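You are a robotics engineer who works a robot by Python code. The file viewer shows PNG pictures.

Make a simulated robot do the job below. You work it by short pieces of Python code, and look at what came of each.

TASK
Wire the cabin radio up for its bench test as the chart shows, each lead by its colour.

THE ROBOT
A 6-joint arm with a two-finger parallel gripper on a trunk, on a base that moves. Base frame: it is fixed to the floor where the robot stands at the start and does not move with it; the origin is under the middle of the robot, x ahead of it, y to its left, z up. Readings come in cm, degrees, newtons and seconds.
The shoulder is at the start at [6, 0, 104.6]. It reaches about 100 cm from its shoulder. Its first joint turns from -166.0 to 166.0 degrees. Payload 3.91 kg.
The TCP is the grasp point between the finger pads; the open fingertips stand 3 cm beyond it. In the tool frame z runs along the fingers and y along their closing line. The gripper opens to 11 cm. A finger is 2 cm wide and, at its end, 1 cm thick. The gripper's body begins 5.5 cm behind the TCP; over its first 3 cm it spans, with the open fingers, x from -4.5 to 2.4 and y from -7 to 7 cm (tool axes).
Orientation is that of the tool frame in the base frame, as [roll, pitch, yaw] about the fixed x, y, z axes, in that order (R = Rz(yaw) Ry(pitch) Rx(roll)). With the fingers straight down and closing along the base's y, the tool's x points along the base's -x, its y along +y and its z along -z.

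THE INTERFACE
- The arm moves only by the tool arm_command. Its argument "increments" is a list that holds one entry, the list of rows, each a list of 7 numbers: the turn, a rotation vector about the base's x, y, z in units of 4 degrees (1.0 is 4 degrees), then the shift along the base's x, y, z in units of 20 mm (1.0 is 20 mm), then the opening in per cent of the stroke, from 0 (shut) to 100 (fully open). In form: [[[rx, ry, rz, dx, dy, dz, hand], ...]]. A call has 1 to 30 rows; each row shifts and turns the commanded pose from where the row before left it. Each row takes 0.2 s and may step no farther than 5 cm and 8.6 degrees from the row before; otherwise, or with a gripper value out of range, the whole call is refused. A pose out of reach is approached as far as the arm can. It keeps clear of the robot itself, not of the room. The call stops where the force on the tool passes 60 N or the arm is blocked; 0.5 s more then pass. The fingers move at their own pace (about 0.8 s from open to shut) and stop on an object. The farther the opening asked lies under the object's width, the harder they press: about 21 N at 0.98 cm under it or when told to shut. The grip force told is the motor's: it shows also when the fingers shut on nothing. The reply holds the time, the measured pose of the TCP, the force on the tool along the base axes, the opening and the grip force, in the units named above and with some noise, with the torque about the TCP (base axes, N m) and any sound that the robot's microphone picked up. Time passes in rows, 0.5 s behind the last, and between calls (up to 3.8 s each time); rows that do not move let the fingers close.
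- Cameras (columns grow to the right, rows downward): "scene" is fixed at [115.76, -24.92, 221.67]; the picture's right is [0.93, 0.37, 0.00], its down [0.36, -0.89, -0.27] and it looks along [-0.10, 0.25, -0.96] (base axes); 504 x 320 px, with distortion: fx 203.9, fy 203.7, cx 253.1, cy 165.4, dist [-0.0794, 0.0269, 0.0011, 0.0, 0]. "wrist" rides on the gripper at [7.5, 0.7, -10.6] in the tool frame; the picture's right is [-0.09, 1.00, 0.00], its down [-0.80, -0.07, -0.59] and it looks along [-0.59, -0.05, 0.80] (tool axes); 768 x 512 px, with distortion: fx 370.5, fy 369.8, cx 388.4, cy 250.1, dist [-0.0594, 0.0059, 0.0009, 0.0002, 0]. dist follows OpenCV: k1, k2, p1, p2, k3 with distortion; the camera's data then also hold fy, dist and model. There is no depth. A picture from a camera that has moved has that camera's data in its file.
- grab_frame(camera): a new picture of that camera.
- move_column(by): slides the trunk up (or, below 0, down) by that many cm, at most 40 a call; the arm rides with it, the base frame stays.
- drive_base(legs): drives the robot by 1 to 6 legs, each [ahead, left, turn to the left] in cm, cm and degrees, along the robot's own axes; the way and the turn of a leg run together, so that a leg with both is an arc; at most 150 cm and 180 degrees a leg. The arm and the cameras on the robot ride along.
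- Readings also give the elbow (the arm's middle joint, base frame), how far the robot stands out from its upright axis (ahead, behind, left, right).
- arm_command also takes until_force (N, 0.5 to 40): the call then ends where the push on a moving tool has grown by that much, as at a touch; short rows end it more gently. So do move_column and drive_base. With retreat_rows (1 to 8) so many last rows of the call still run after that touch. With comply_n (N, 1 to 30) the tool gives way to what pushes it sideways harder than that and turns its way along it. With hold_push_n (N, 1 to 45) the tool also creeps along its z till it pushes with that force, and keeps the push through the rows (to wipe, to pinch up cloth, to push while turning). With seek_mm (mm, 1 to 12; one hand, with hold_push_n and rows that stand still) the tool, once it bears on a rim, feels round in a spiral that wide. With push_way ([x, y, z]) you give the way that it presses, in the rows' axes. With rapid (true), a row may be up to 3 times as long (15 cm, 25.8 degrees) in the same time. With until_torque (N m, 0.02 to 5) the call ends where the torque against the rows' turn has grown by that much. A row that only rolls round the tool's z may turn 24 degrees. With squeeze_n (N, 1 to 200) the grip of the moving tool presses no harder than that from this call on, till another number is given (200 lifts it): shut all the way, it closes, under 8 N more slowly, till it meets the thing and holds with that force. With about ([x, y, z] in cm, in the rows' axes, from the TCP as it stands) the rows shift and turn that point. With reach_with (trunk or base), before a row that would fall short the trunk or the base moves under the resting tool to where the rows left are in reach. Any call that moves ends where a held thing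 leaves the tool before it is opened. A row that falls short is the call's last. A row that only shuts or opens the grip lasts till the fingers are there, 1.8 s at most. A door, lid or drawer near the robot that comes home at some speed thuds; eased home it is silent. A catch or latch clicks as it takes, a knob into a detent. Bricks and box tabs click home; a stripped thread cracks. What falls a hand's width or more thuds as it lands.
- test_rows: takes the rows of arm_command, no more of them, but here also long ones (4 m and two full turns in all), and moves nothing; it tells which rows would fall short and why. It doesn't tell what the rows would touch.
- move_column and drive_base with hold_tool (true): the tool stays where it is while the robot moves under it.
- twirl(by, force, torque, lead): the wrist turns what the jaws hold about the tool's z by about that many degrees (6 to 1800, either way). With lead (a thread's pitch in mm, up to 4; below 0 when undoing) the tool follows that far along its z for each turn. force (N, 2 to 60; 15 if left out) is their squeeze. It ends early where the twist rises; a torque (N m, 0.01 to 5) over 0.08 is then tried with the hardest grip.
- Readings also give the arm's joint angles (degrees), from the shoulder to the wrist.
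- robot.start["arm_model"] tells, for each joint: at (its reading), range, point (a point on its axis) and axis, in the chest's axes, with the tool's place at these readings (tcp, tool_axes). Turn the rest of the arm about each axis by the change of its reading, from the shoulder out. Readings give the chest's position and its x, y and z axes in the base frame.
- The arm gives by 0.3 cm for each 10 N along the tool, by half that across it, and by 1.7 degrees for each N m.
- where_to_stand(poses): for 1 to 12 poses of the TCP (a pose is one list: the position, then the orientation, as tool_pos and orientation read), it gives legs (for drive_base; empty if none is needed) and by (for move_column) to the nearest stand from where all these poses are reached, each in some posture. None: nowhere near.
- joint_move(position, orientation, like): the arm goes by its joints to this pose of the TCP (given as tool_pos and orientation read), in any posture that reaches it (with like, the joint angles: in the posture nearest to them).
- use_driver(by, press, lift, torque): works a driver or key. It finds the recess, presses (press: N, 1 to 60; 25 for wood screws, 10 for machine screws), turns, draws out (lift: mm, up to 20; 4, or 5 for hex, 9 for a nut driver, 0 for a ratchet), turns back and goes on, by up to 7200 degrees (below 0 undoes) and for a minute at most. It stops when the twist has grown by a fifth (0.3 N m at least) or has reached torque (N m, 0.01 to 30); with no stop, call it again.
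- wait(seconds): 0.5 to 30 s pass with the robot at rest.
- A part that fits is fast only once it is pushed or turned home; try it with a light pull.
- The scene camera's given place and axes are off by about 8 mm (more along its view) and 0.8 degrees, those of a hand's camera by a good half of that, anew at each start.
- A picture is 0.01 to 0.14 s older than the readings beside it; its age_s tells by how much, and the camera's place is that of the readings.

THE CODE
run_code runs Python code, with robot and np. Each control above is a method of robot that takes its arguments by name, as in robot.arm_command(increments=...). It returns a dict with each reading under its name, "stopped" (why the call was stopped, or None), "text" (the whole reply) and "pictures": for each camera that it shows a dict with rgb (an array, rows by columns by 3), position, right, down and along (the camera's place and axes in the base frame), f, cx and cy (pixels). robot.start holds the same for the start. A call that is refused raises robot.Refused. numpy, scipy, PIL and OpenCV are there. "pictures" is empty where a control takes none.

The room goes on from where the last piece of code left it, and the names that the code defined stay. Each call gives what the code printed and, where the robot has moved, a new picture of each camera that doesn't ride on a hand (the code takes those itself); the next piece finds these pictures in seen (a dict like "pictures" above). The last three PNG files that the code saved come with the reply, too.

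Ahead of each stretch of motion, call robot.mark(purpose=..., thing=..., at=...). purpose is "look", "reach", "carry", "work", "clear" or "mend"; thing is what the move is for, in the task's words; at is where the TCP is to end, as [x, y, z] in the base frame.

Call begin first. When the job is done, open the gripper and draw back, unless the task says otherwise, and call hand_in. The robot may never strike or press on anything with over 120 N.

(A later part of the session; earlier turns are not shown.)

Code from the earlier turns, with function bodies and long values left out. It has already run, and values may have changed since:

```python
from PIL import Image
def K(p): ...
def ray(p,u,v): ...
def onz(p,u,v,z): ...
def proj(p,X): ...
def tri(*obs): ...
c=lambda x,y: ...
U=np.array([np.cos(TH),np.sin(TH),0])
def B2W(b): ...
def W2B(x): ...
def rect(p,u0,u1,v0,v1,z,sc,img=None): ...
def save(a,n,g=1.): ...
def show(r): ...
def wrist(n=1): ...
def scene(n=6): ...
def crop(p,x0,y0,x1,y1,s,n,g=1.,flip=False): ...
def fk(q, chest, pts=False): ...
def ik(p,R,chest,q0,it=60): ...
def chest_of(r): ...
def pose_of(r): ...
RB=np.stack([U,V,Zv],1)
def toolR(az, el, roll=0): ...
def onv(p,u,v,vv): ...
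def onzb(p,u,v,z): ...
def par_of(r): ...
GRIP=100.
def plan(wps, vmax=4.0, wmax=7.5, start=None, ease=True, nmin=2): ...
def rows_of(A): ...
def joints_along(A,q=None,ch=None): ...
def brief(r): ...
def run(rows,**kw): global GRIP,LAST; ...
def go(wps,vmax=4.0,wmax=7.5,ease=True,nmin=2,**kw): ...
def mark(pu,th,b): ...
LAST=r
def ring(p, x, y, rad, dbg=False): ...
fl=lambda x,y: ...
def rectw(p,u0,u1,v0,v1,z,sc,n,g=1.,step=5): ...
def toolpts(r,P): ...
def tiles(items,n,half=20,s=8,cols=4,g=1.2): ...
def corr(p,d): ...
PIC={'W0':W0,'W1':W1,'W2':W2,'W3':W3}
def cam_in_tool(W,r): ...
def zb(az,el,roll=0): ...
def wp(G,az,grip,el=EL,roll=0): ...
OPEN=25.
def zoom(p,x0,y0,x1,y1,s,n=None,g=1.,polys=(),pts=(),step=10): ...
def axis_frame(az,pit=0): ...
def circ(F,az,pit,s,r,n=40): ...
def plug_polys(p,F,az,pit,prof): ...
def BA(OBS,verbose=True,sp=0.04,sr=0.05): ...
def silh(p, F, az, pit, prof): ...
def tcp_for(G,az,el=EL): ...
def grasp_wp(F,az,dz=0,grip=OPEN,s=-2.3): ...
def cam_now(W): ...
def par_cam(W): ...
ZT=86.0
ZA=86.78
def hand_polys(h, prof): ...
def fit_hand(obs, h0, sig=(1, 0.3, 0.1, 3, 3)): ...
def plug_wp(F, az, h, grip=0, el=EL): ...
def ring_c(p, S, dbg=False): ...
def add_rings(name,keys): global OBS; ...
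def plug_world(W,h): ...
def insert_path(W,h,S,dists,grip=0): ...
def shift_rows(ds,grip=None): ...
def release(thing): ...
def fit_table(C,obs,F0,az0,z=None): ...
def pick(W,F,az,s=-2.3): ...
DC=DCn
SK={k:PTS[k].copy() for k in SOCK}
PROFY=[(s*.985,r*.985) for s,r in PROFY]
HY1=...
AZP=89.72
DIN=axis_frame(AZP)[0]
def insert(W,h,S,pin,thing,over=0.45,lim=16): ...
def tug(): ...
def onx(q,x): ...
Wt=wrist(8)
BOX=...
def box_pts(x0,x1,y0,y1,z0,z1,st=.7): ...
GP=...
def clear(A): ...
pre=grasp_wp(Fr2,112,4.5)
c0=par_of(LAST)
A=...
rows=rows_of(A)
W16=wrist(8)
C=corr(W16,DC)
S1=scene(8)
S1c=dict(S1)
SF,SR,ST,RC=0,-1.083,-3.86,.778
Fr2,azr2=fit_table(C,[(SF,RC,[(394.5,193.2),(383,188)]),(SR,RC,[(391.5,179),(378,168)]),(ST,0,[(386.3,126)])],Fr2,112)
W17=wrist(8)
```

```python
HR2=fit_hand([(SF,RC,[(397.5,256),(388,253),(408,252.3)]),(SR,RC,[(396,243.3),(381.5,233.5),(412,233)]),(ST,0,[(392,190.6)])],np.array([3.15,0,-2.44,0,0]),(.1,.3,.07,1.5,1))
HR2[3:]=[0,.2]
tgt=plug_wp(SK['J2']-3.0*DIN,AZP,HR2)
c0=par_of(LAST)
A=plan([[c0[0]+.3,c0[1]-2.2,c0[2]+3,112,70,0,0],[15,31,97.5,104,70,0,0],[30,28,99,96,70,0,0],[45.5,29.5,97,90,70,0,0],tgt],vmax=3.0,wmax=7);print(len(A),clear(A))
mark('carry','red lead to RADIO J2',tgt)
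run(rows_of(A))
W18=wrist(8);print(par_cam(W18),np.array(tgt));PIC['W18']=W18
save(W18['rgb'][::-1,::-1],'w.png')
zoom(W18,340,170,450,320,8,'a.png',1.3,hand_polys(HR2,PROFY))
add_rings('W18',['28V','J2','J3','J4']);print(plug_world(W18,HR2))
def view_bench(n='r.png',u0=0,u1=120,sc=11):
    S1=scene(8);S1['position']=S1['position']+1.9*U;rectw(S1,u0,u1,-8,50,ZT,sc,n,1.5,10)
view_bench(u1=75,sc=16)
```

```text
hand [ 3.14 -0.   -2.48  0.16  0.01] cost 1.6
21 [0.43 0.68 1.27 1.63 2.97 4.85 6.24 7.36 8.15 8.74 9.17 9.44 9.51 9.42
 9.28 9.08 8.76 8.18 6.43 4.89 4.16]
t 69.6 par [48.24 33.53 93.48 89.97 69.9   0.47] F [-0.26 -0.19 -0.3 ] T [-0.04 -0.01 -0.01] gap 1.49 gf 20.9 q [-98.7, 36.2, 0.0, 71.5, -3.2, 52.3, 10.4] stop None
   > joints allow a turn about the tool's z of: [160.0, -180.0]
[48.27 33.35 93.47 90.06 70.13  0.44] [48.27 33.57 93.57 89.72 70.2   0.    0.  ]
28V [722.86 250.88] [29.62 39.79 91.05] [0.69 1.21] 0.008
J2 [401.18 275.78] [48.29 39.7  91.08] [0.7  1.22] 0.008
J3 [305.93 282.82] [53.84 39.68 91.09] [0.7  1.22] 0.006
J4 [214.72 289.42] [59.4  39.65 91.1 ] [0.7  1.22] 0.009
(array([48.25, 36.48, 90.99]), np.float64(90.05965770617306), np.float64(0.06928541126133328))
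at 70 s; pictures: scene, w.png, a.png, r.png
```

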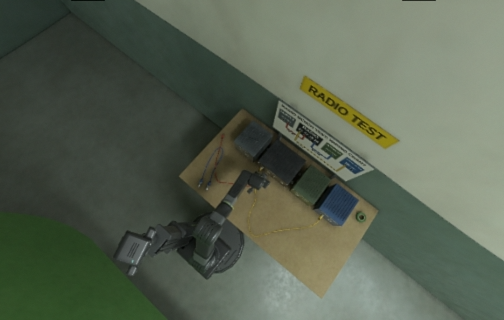

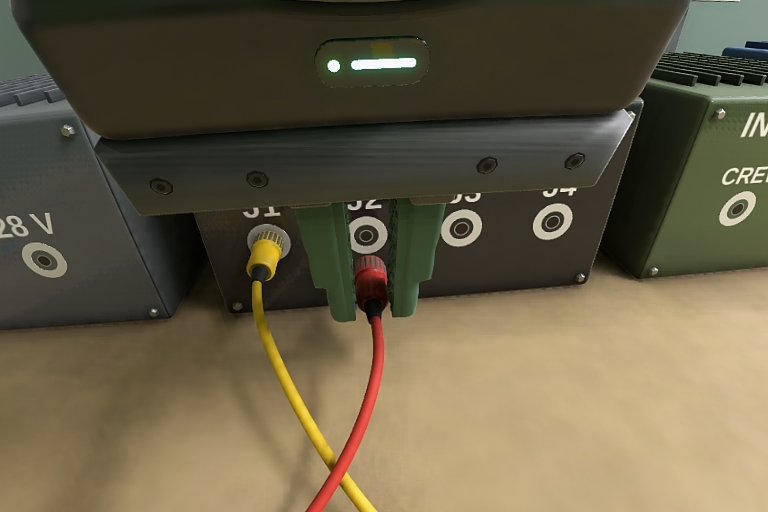

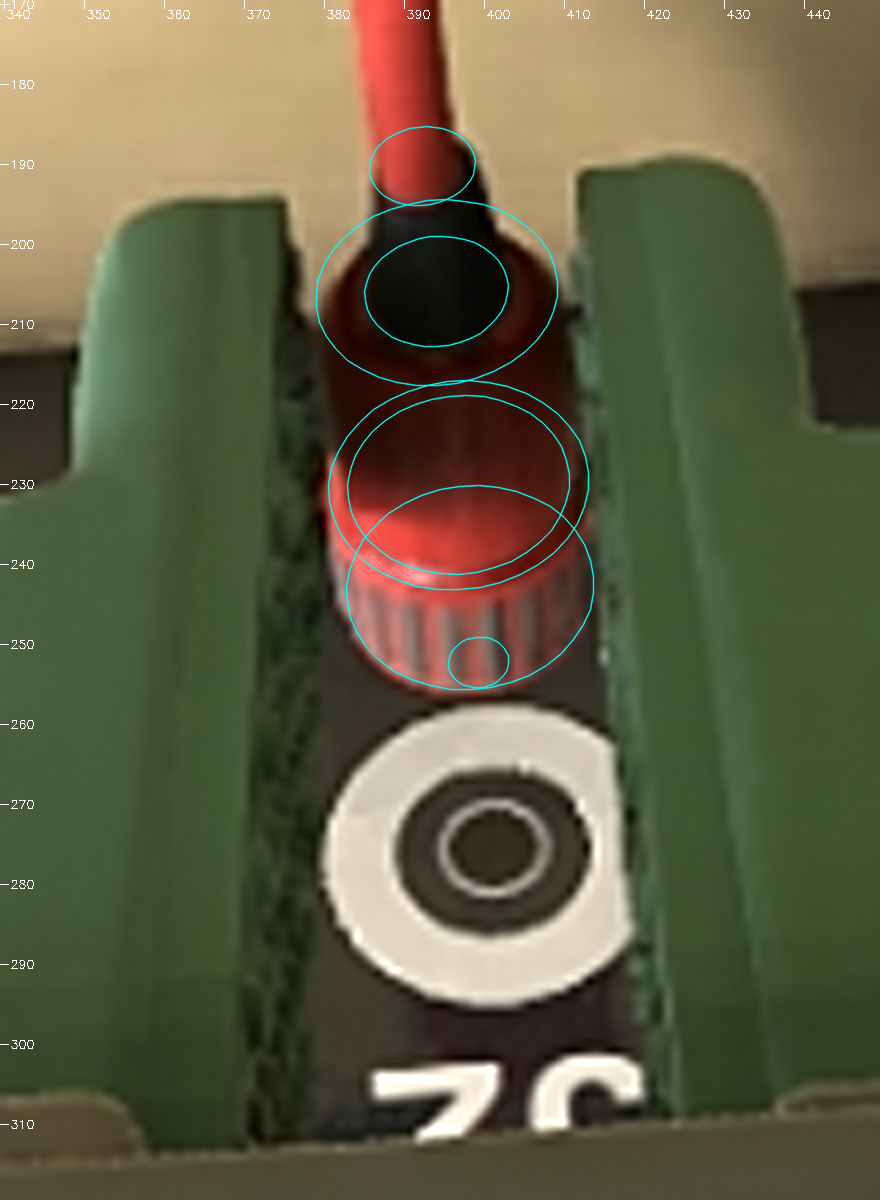

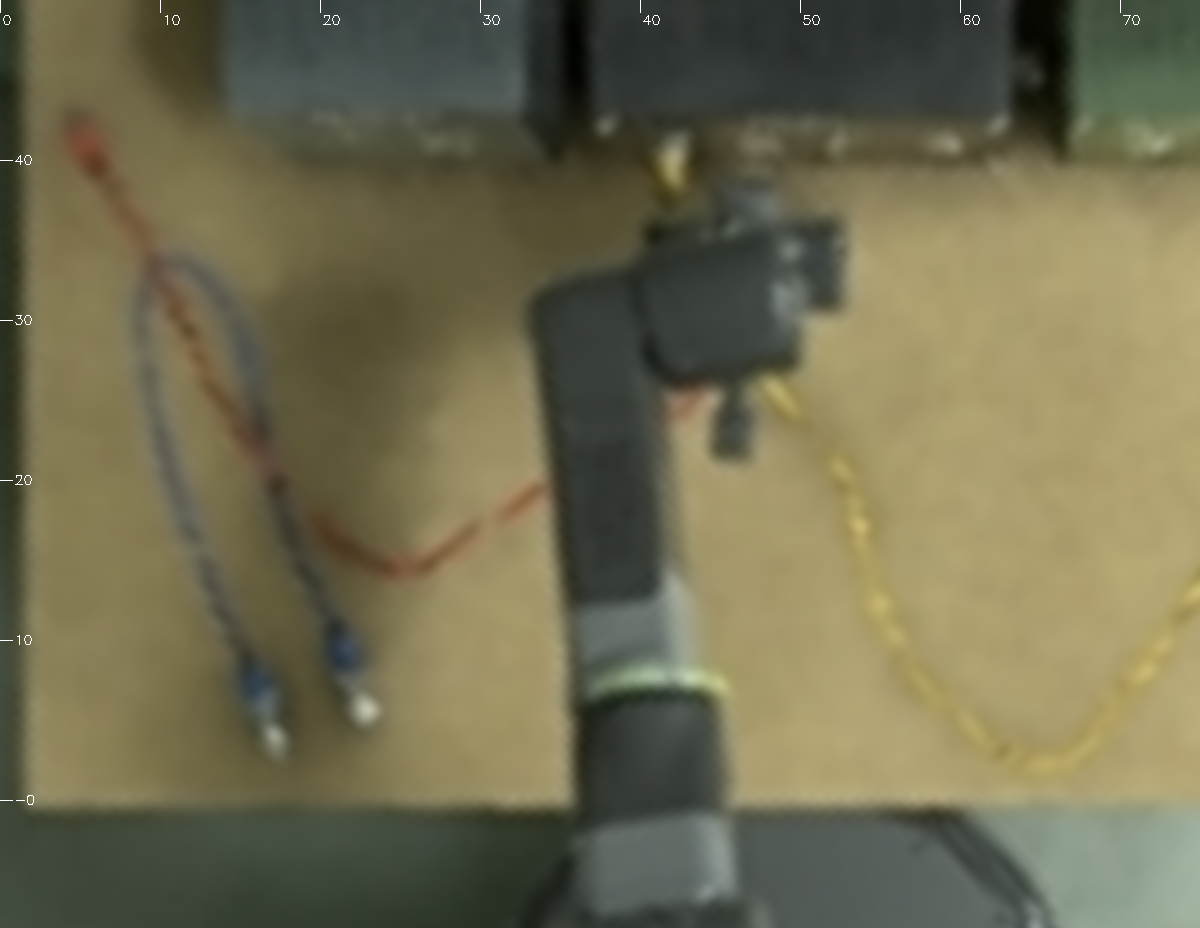

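```python
def socket_in(W,key,keys):
    p=corr(W,DC);M={k:ring_c(p,SK[k])[1] for k in keys}
    a=np.array([SK[k][0] for k in keys]);b=np.array([M[k][0] for k in keys]);sc=np.polyfit(a,b,1)[0]
    o=W2B(p['position']);S=o+(M[key]-o)/sc;print('scale %.4f'%sc,M[key],S);return S
S=socket_in(W18,'J2',['28V','J2','J3','J4'])
insert(W18,HR2,S,.9,'red lead into RADIO J2')
W19=wrist(8);print(par_cam(W19),plug_world(W19,HR2))
zoom(W19,340,170,450,320,6,'a.png',1.3,hand_polys(HR2,PROFY[1:2]))
```

```text
scale 1.0089 [48.29 39.7  91.08] [48.29 39.54 91.17]
t 73.3 par [48.33 36.34 93.74 89.53 70.4   0.09] F [ 1.7  -4.71  2.1 ] T [-0.09 -0.04 -0.05] gap 1.49 gf 20.9 q [-98.4, 39.9, 0.0, 64.8, -3.4, 56.0, 10.3] stop stopped in row 15: the force on the tool changed by as much as was asked; the commanded pose now lies on the row's line, as far along as the tool got
   > joints allow a turn about the tool's z of: [160.0, -180.0]
   > heard: snap
   > stopped in row 15: the force on the tool changed by as much as was asked; the commanded pose now lies on the row's line, as far along as the tool got
[48.13 36.2  93.77 89.62 70.7   0.06] (array([48.15, 39.31, 91.25]), np.float64(89.62514815288166), np.float64(-0.5013875561216472))
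at 73 s; pictures: scene, a.png
```

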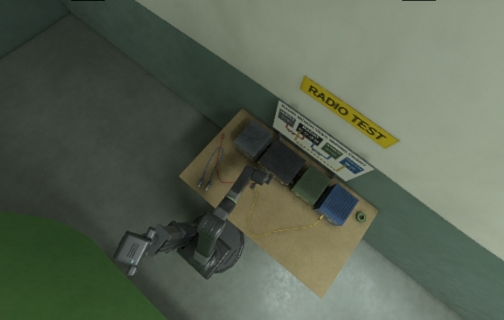

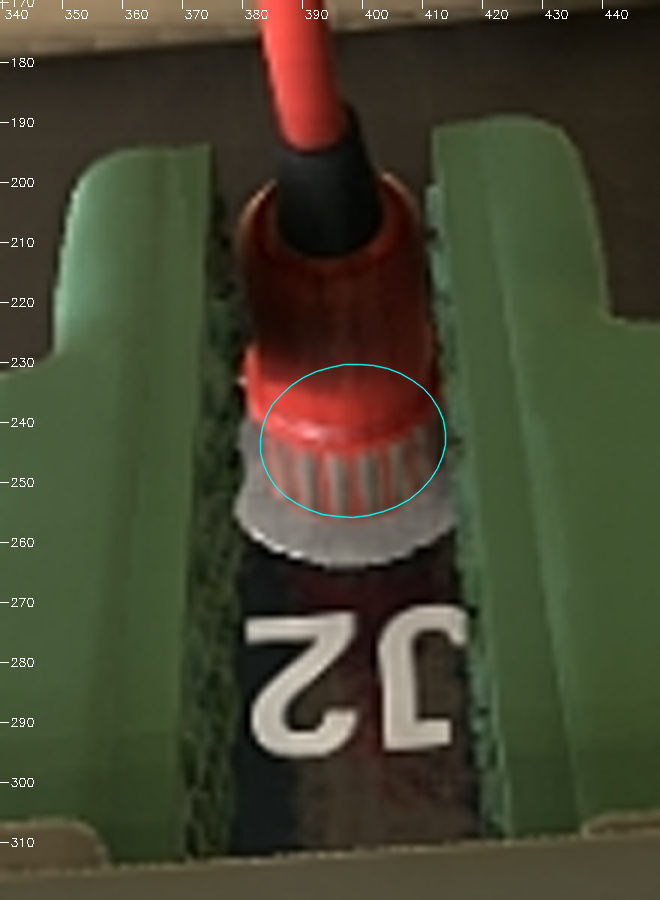

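```python
run(shift_rows([DIN*.12+[.03,0,0],DIN*.1,DIN*.08]))
W20=wrist(8);print(par_cam(W20),plug_world(W20,HR2))
a=zoom(W19,360,225,435,300,8,None,1.3);b=zoom(W20,360,225,435,300,8,None,1.3)
Image.fromarray(np.hstack([a,b])).save('a.png')
```

```text
t 73.9 par [48.33 36.35 93.75 89.6  70.7   0.  ] F [ -0.14 -12.11   3.4 ] T [-0.25 -0.01  0.03] gap 1.49 gf 21.0 q [-98.4, 40.1, 0.0, 64.6, -3.5, 56.2, 10.3] stop None
   > joints allow a turn about the tool's z of: [160.0, -180.0]
[48.13 36.19 93.78 89.6  70.81 -0.06] (array([48.15, 39.3 , 91.26]), np.float64(89.60334758868692), np.float64(-0.6136999907165106))
at 74 s; pictures: scene, a.png
```

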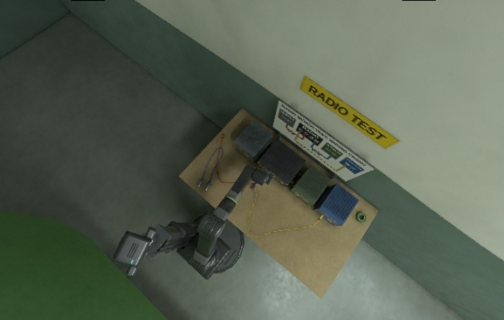

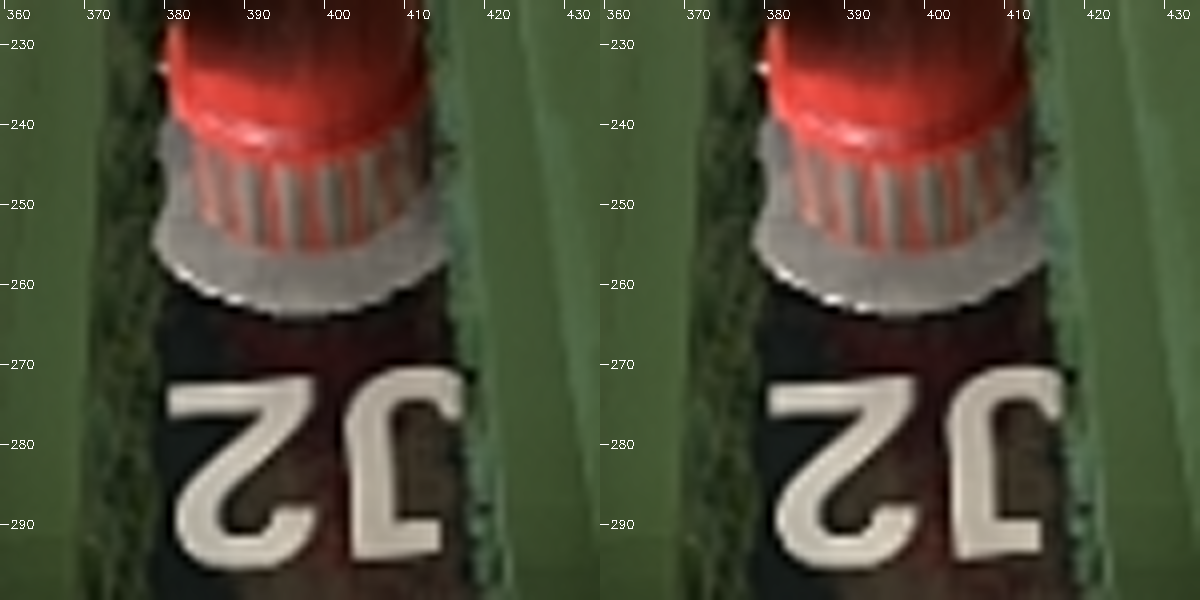

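```python
def tug(k=28):
    f=(RB.T@np.array(LAST['contact_force']))@DIN
    d=(4-f)/k
    r=run(shift_rows([-DIN*d*.55,-DIN*d*.45,[0,0,0],[0,0,0]]))
    return (RB.T@np.array(r['contact_force']))@DIN
f=tug();Wt=wrist(8);zoom(Wt,360,225,435,300,6,'b.png',1.3)
if f>2:
    release('red lead at RADIO J2')
    Fr1=np.array([5.6,42.3,ZA]);pre=grasp_wp(Fr1,119,4.2)
    c0=par_of(LAST)
    A=plan([[c0[0],c0[1]-1.3,c0[2]+3.6,90,70,0,OPEN],[41,29.5,100,93,70,0,OPEN],[20,28,99.5,108,70,0,OPEN],[9.5,35,96.3,117,70,0,OPEN],pre],vmax=4.2,wmax=7.5)
    rows=rows_of(A);t=robot.test_rows(increments=[rows])['text'];print(t,clear(A))
    if 'every row' in t:
        mark('reach','red lead, second plug',grasp_wp(Fr1,119))
        run(rows)
        W21=wrist(8);print(par_cam(W21),np.array(pre));C=corr(W21,DC)
        save(W21['rgb'][::-1,::-1],'w.png')
        zoom(C,330,100,460,225,8,'a.png',1.3,plug_polys(C,Fr1,119,0,PROFY))
```

```text
t 74.8 par [48.33 36.29 93.69 89.6  69.8   0.  ] F [0.1  2.34 1.8 ] T [ 0.08 -0.01  0.04] gap 1.49 gf 21.1 q [-98.5, 39.5, 0.0, 65.7, -3.7, 54.7, 10.5] stop None
   > mean force: [1.32, 1.33, 1.96]
   > joints allow a turn about the tool's z of: [160.0, -180.0]
t 75.6 par [48.28 36.24 93.6  89.64 70.2   0.38] F [-0.92 -0.4  -0.5 ] T [ 0.01  0.03 -0.01] gap 2.76 gf 0.1 q [-98.4, 39.6, 0.0, 65.5, -3.2, 55.2, 10.3] stop None
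   > joints allow a turn about the tool's z of: [160.0, -180.0]
every row is in reach [1.48 1.85 3.25 5.86 7.79 8.38 8.82 8.91 8.95 8.9  8.28 6.52 5.76 4.83
 4.46 4.11]
t 79.1 par [  7.11  39.77  93.49 118.8   69.7   -0.28] F [-0.33 -0.63  0.8 ] T [ 0.02  0.02 -0.03] gap 2.76 gf 0.1 q [-127.8, 64.3, 0.0, 19.8, -3.4, 75.7, 9.3] stop None
   > joints allow a turn about the tool's z of: [160.0, -180.0]
[  7.06  39.59  93.54 118.87  69.82  -0.29] [  7.14  39.52  93.4  119.    70.     0.    25.  ]
at 79 s; pictures: scene, b.png, w.png, a.png
```

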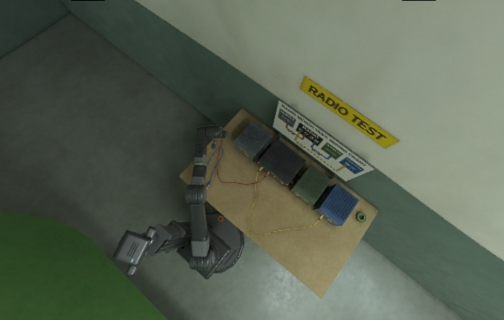

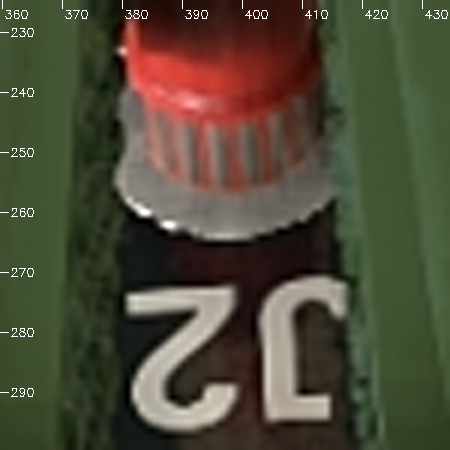

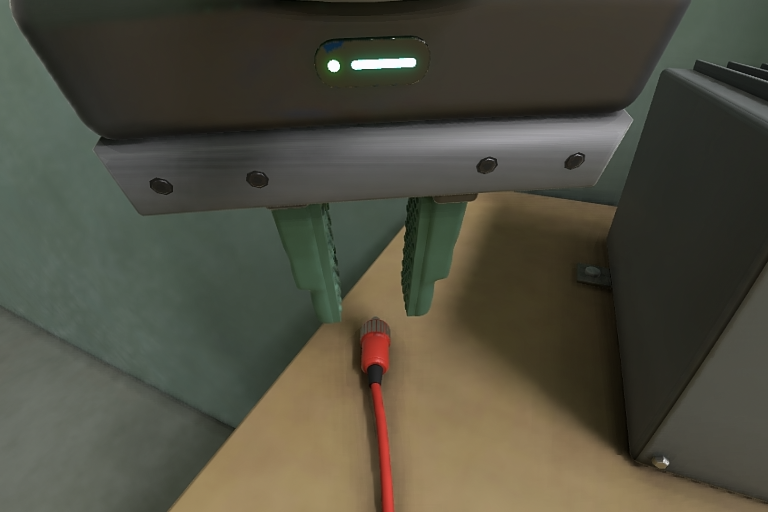

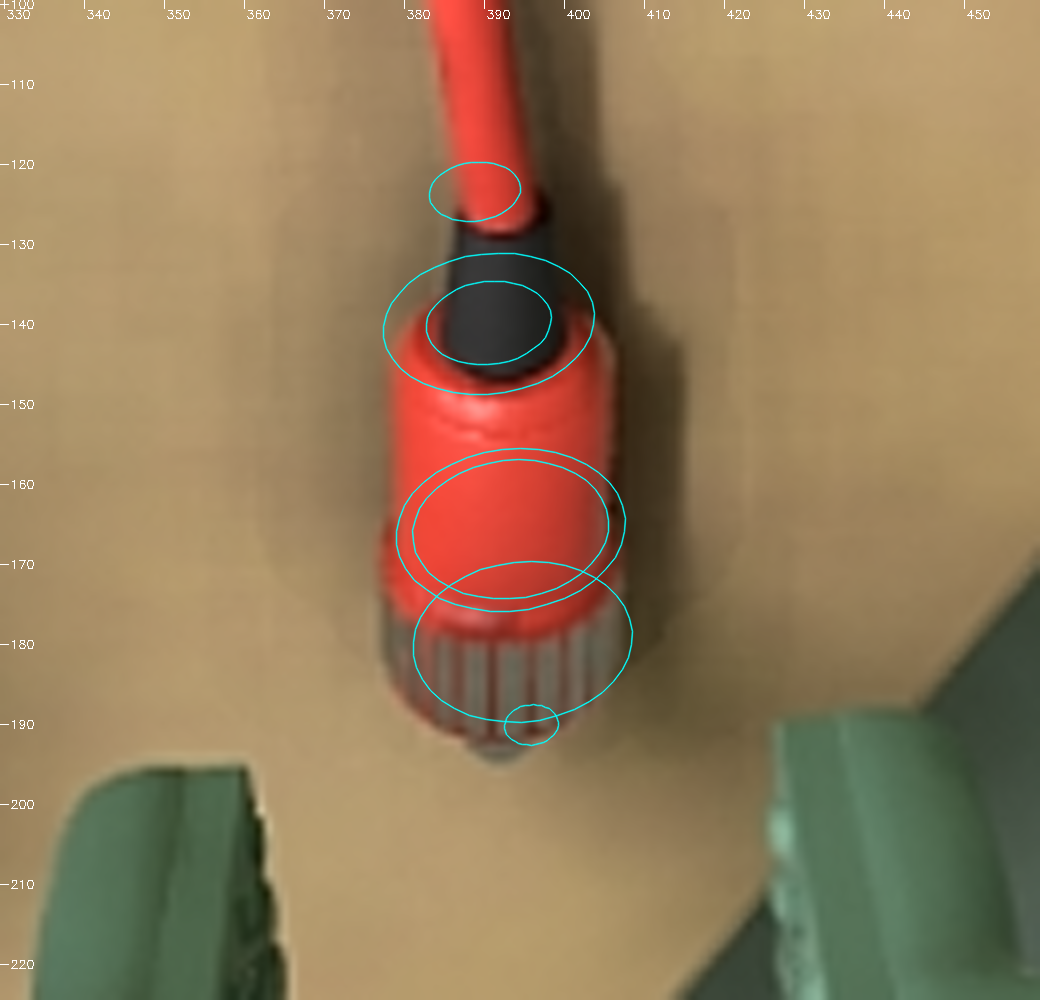

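```python
Fr1,azr1=fit_table(C,[(SF,RC,[(391.5,192.6),(381,188),(403,187)]),(SR,RC,[(391.5,179.3),(377,170),(407.3,168)]),(ST,0,[(392.4,125.6)])],Fr1,116)
def pick(W,F,az,s=-2.3):
    cur=np.r_[par_cam(W),GRIP];g=np.array(grasp_wp(F,az,0,GRIP,s));h=cur[2]-g[2]
    A=[cur]
    for k,dz in enumerate([h*.8,h*.55,h*.33,.7,.35,.15,.03,-.06,-.14]):
        a=g.copy();a[2]+=dz;w=[.55,.1,0][min(k,2)];a[[0,1,3,4,5]]+=w*(cur-g)[[0,1,3,4,5]];A.append(a)
    rows=rows_of(np.array(A))+[[0,0,0,0,0,0.02,0]]
    return run(rows,until_force=2.5,retreat_rows=1)
pick(W21,Fr1,azr1)
W22=wrist(8);print(par_cam(W22))
save(W22['rgb'][::-1,::-1],'w.png')
zoom(W22,340,160,450,280,9,'a.png',1.5,hand_polys(HY1,PROFY))
```

```text
table fit [  5.68  42.54 113.86] cost 8.0
t 82.2 par [  6.92  39.63  89.11 114.1   70.2    0.  ] F [0.   0.32 0.6 ] T [ 0.02 -0.02  0.  ] gap 1.47 gf 20.5 q [-128.2, 65.7, 0.0, 23.9, -5.0, 71.1, 14.9] stop stopped in row 10: the force on the tool changed by as much as was asked; the commanded pose now lies on the row's line, as far along as the tool got
   > joints allow a turn about the tool's z of: [150.0, -180.0]
   > stopped in row 10: the force on the tool changed by as much as was asked; the commanded pose now lies on the row's line, as far along as the tool got
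[  6.97  39.65  89.25 114.15  70.33  -0.02]
at 82 s; pictures: scene, w.png, a.png
```

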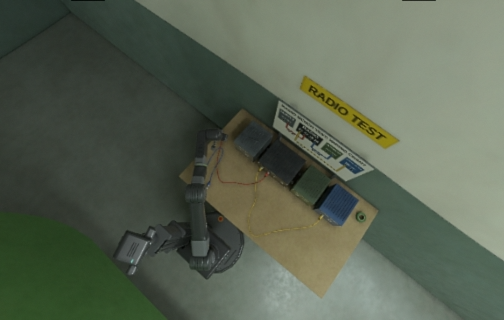

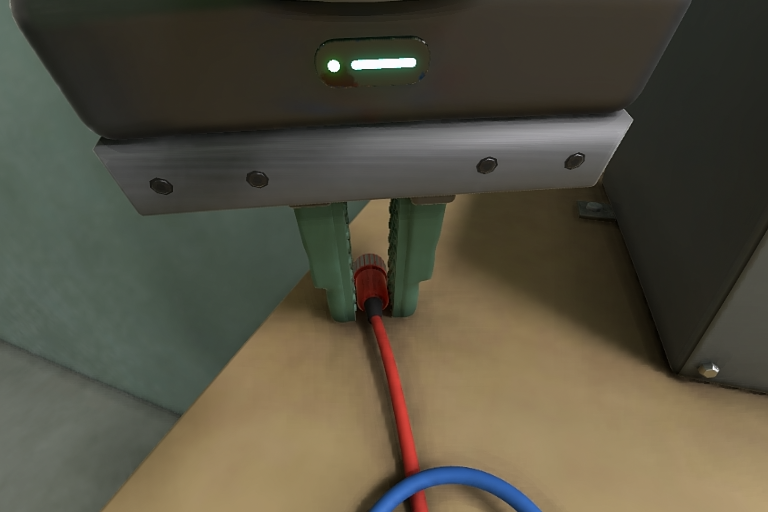

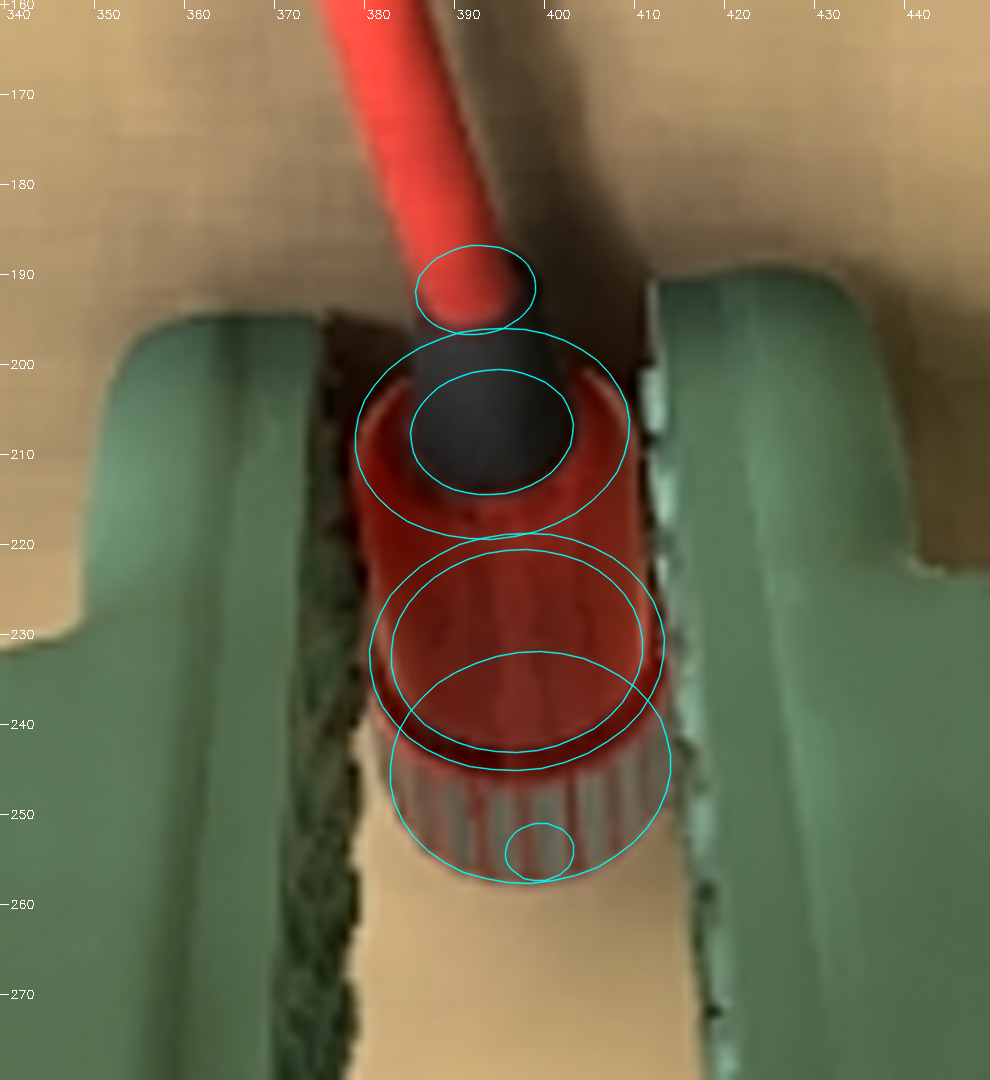

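```python
HR1=fit_hand([(SF,RC,[(397.5,258.2),(388,255.3),(408,254.5)]),(SR,RC,[(396,245.8),(381.5,236),(412,235.3)]),(ST,0,[(392,191.6)])],np.array([3.15,0,-2.33,0,0]),(.15,.3,.05,1.5,1))
HR1[3:]=[0,.5]
tgt=plug_wp(SK['28V']-3.0*DIN,AZP,HR1)
c0=par_of(LAST)
A=plan([[c0[0]+.6,c0[1]-1.3,95,113,70,0,0],[12,33,103,107,70,0,0],[23,29,103,97,70,0,0],[29.2,30.8,97.5,90.5,70,0,0],tgt],vmax=2.8,wmax=7);print(len(A),clear(A))
rows=rows_of(A);t=robot.test_rows(increments=[rows])['text'];print(t)
if 'every row' in t:
    mark('carry','red lead to SUPPLY 28 V',tgt)
    run(rows)
    W23=wrist(8);print(par_cam(W23),np.array(tgt));PIC['W23']=W23
    save(W23['rgb'][::-1,::-1],'w.png')
    zoom(W23,340,170,450,320,8,'a.png',1.3,hand_polys(HR1,PROFY))
    print(plug_world(W23,HR1))
    view_bench(u1=75,sc=16)
```

```text
hand [ 3.11 -0.01 -2.33  0.05  0.76] cost 2.1
19 [4.53 4.56 4.59 4.88 5.39 6.83 6.48 5.81 5.53 6.22 7.28 8.12 8.51 8.27
 7.85 7.18 5.95 4.51 3.74]
every row is in reach
t 86.2 par [29.78 33.88 93.43 89.7  70.5   0.  ] F [ 0.65 -0.74 -0.7 ] T [-0.01 -0.    0.01] gap 1.44 gf 20.8 q [-116.5, 41.4, 0.0, 63.8, -10.2, 57.4, 31.0] stop None
   > joints allow a turn about the tool's z of: [140.0, -200.0]
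[29.77 33.84 93.45 89.77 70.59  0.07] [29.75 33.7  93.44 89.72 70.5   0.    0.  ]
(array([29.79, 36.93, 91.09]), np.float64(89.7714664868546), np.float64(-0.08932427399837643))
at 86 s; pictures: scene, w.png, a.png, r.png
```

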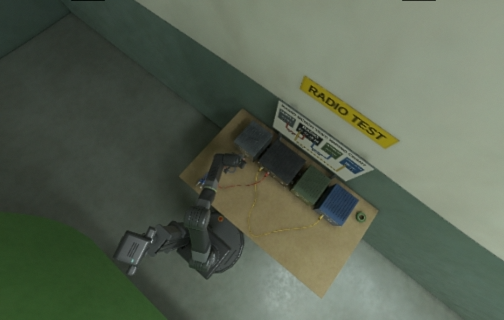

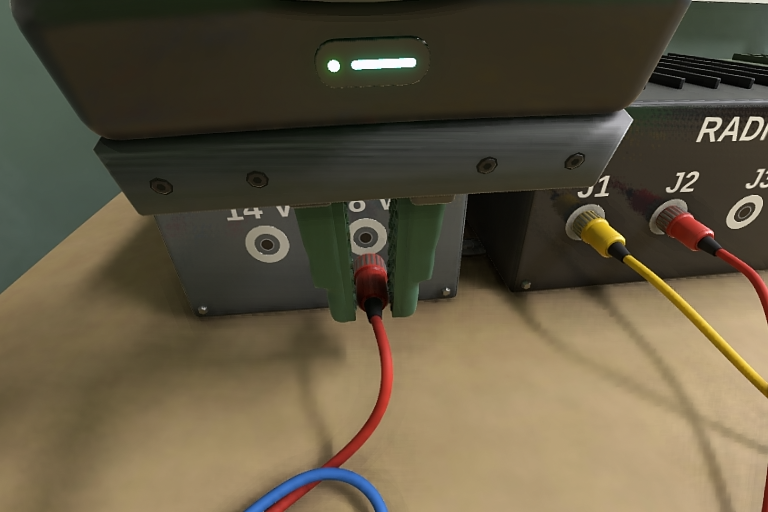

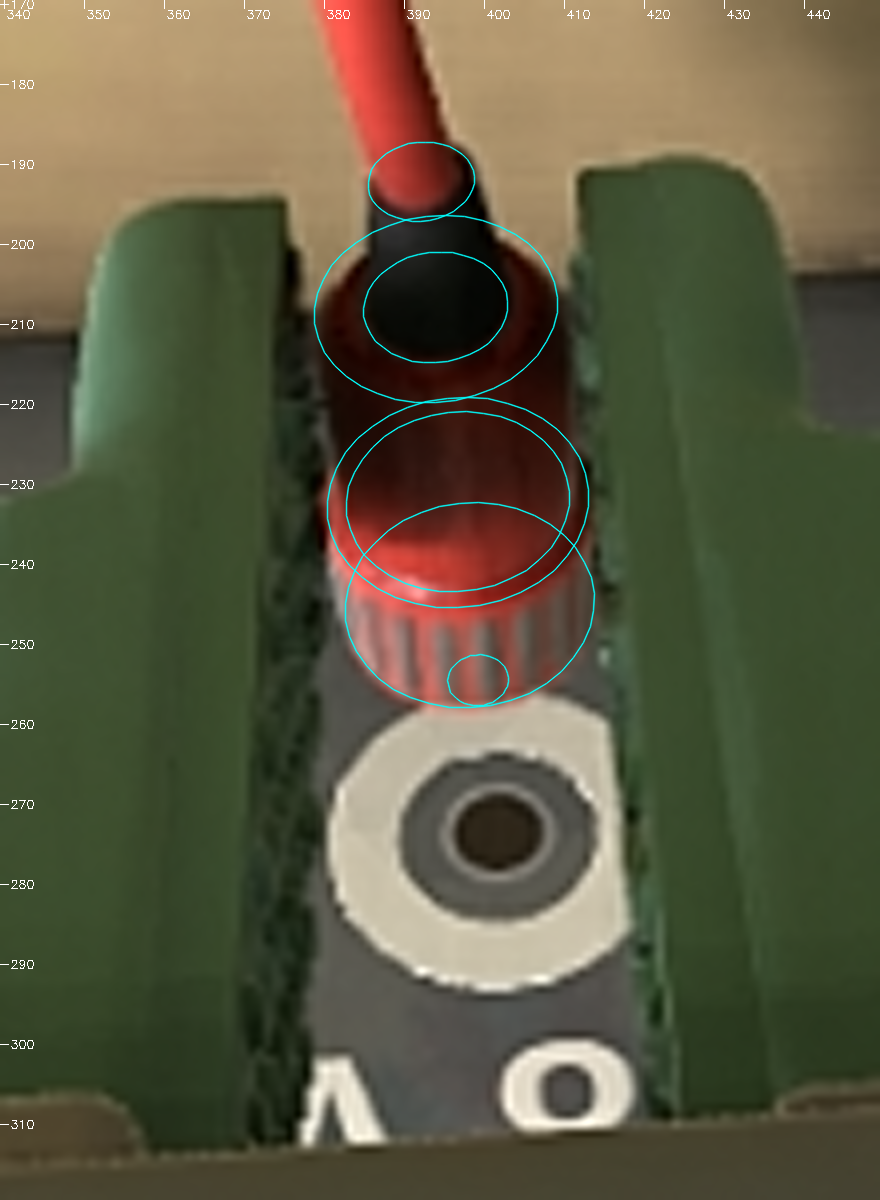

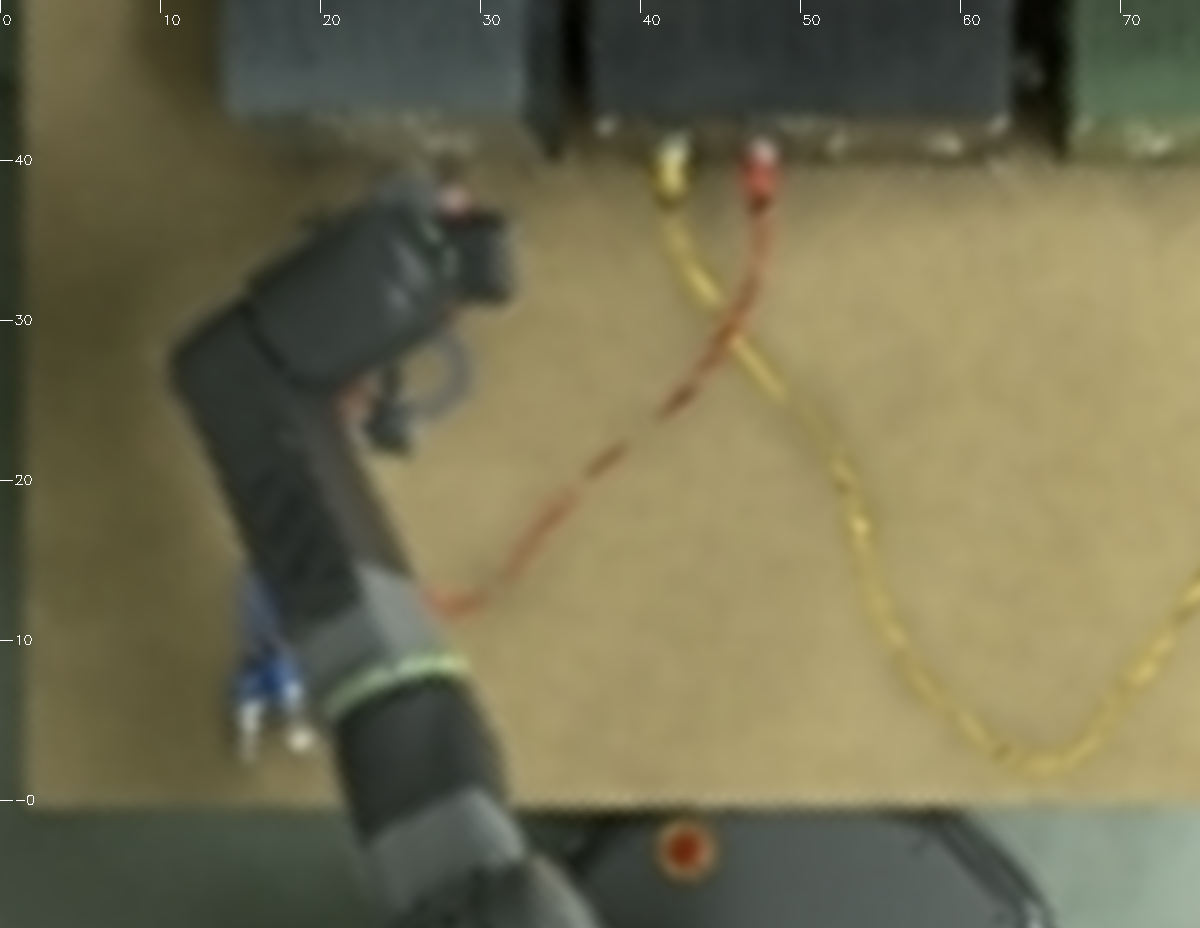

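```python
C=corr(W23,DC)
S=socket_in(W23,'28V',['14V','28V','J3'])
pol=[]
for k in('J1','J2'):
    Sk=SK[k]+(ring_c(C,SK['J3'])[1]-SK['J3'])*.7+(ring_c(C,SK['28V'])[1]-SK['28V'])*.3
    pol+=plug_polys(C,Sk,AZP,0,[(0,1.21),(0,RC),(SR,RC),(ST,.27)])
zoom(C,30,230,220,325,7,'b.png',1.3,pol)
insert(W23,HR1,S,.9,'red lead into SUPPLY 28 V',over=.45,lim=20)
W24=wrist(8);print(par_cam(W24),plug_world(W24,HR1))
zoom(W24,360,225,435,300,6,'a.png',1.3)
```

```text
scale 1.0029 [29.79 39.79 91.11] [29.79 39.74 91.14]
t 89.6 par [29.72 36.65 93.69 89.8  71.1   0.  ] F [ -0.61 -13.31   1.7 ] T [-0.28 -0.01  0.02] gap 1.44 gf 20.9 q [-115.2, 45.3, 0.0, 56.8, -9.1, 61.0, 28.7] stop None
   > joints allow a turn about the tool's z of: [140.0, -200.0]
   > heard: snap
[29.81 36.56 93.61 89.81 71.15  0.03] (array([29.83, 39.63, 91.22]), np.float64(89.80536031911659), np.float64(-0.6469172853467209))
at 90 s; pictures: scene, b.png, a.png
```

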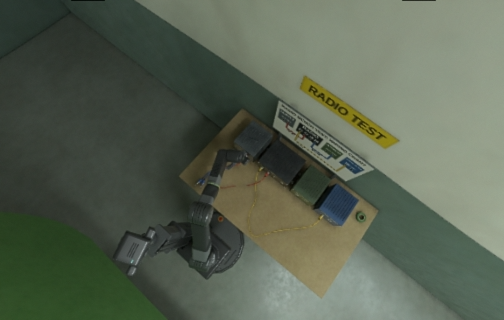

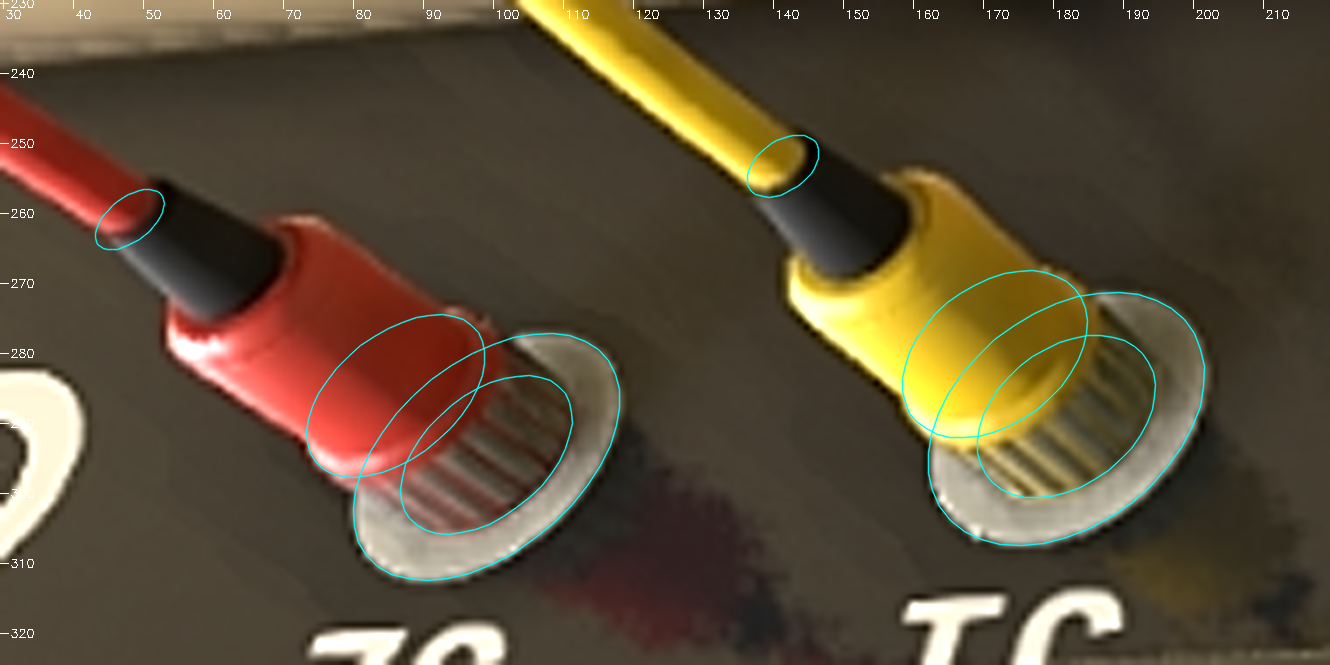

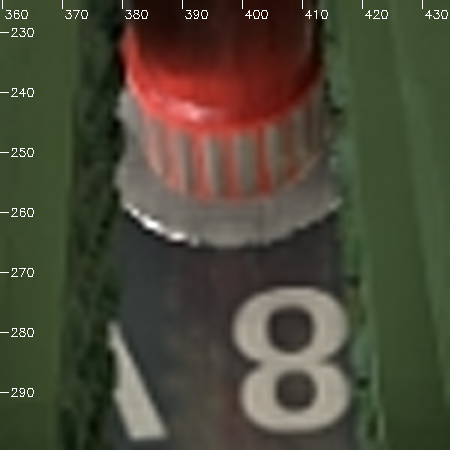

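```python
f=tug(26);Wt=wrist(8);zoom(Wt,360,225,435,300,6,'b.png',1.3)
if f>2:
    release('red lead at SUPPLY 28 V')
    Fb=np.array([18.3,6.6,ZA]);pre=grasp_wp(Fb,277,6)
    c0=par_of(LAST)
    A=plan([[c0[0],c0[1]-1.3,c0[2]+3.6,91,70,0,OPEN],[27,28,101,125,70,0,OPEN],[20.5,16,100,215,70,0,OPEN],pre],vmax=4.2,wmax=8.0)
    rows=rows_of(A);t=robot.test_rows(increments=[rows])['text'];print(len(A),t,clear(A));print(joints_along(A)[::4],joints_along(A)[-1])
```

```text
t 90.5 par [29.75 36.63 93.48 89.8  70.1  -0.  ] F [-0.45  5.73 -1.5 ] T [0.13 0.06 0.05] gap 1.44 gf 21.0 q [-115.4, 44.5, 0.0, 58.3, -9.7, 59.3, 29.2] stop None
   > mean force: [0.0, 4.14, 0.83]
   > joints allow a turn about the tool's z of: [140.0, -200.0]
t 91.5 par [29.76 36.48 93.49 89.8  70.2   0.  ] F [ 0.25 -0.13  0.6 ] T [-0.03  0.01 -0.01] gap 2.79 gf 0.0 q [-115.4, 44.4, 0.0, 58.5, -9.7, 59.3, 29.3] stop None
   > joints allow a turn about the tool's z of: [140.0, -200.0]
28 every row is in reach [ 1.22  1.76  2.96  4.68  5.81  6.82  7.82  8.89  9.96 11.04 12.14 13.26
 14.29 14.62 14.95 15.36 15.76 15.14 14.66 14.3  14.06 13.98 14.07 14.31
 14.75 15.4  15.46 15.5 ]
[[-115.44   44.7    58.19   -9.78   59.44   29.39    0.  ]
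 [-117.02   35.09   62.29   -3.83   62.89   11.26    0.  ]
 [-117.94   30.4    66.15    7.38   64.66  -21.81    0.  ]
 [-118.98   29.39   66.48   15.95   71.44  -52.9     0.  ]
 [-121.16   30.66   64.64   19.84   80.9   -80.6     0.  ]
 [-124.81   32.72   63.06   19.3    89.63 -106.25    0.  ]
 [-129.86   35.26   63.99   15.03   93.95 -131.63    0.  ]] [-132.88   36.46   65.46   11.64   94.35 -144.84    0.01]
at 92 s; pictures: scene, b.png
```

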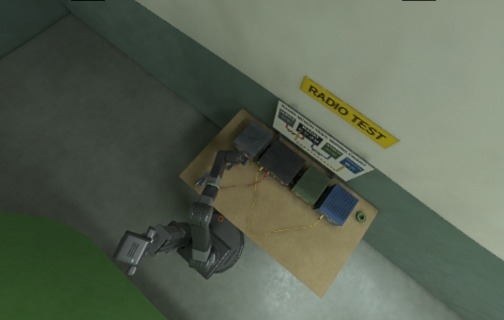

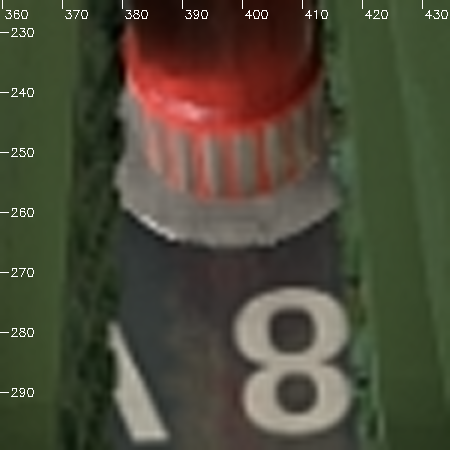

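```python
_po,_pc=par_of,par_cam
def _w(x):
    x=x.copy()
    if x[3]<-30:x[3]+=360
    return x
par_of=lambda r:_w(_po(r)); par_cam=lambda W:_w(_pc(W))
mark('reach','blue lead, first plug',grasp_wp(Fb,277))
run(rows)
W25=wrist(8);print(par_cam(W25),np.array(pre));C=corr(W25,DC)
save(W25['rgb'][::-1,::-1],'w.png')
rectw(C,10,26,0,18,ZA,60,'a.png',1.1,1)
view_bench(u1=75,sc=16)
```

```text
t 97.4 par [ 17.88   9.71  95.14 276.54  69.9    0.38] F [ 1.49 -0.05  0.2 ] T [0.03 0.03 0.  ] gap 2.79 gf 0.1 q [-133.0, 36.4, 0.0, 65.6, 11.5, 94.5, -144.3] stop None
   > joints allow a turn about the tool's z of: [310.0, -20.0]
[ 17.93   9.73  95.33 276.68  70.01   0.45] [ 17.91   9.76  95.2  277.    70.     0.    25.  ]
at 97 s; pictures: scene, w.png, a.png, r.png
```

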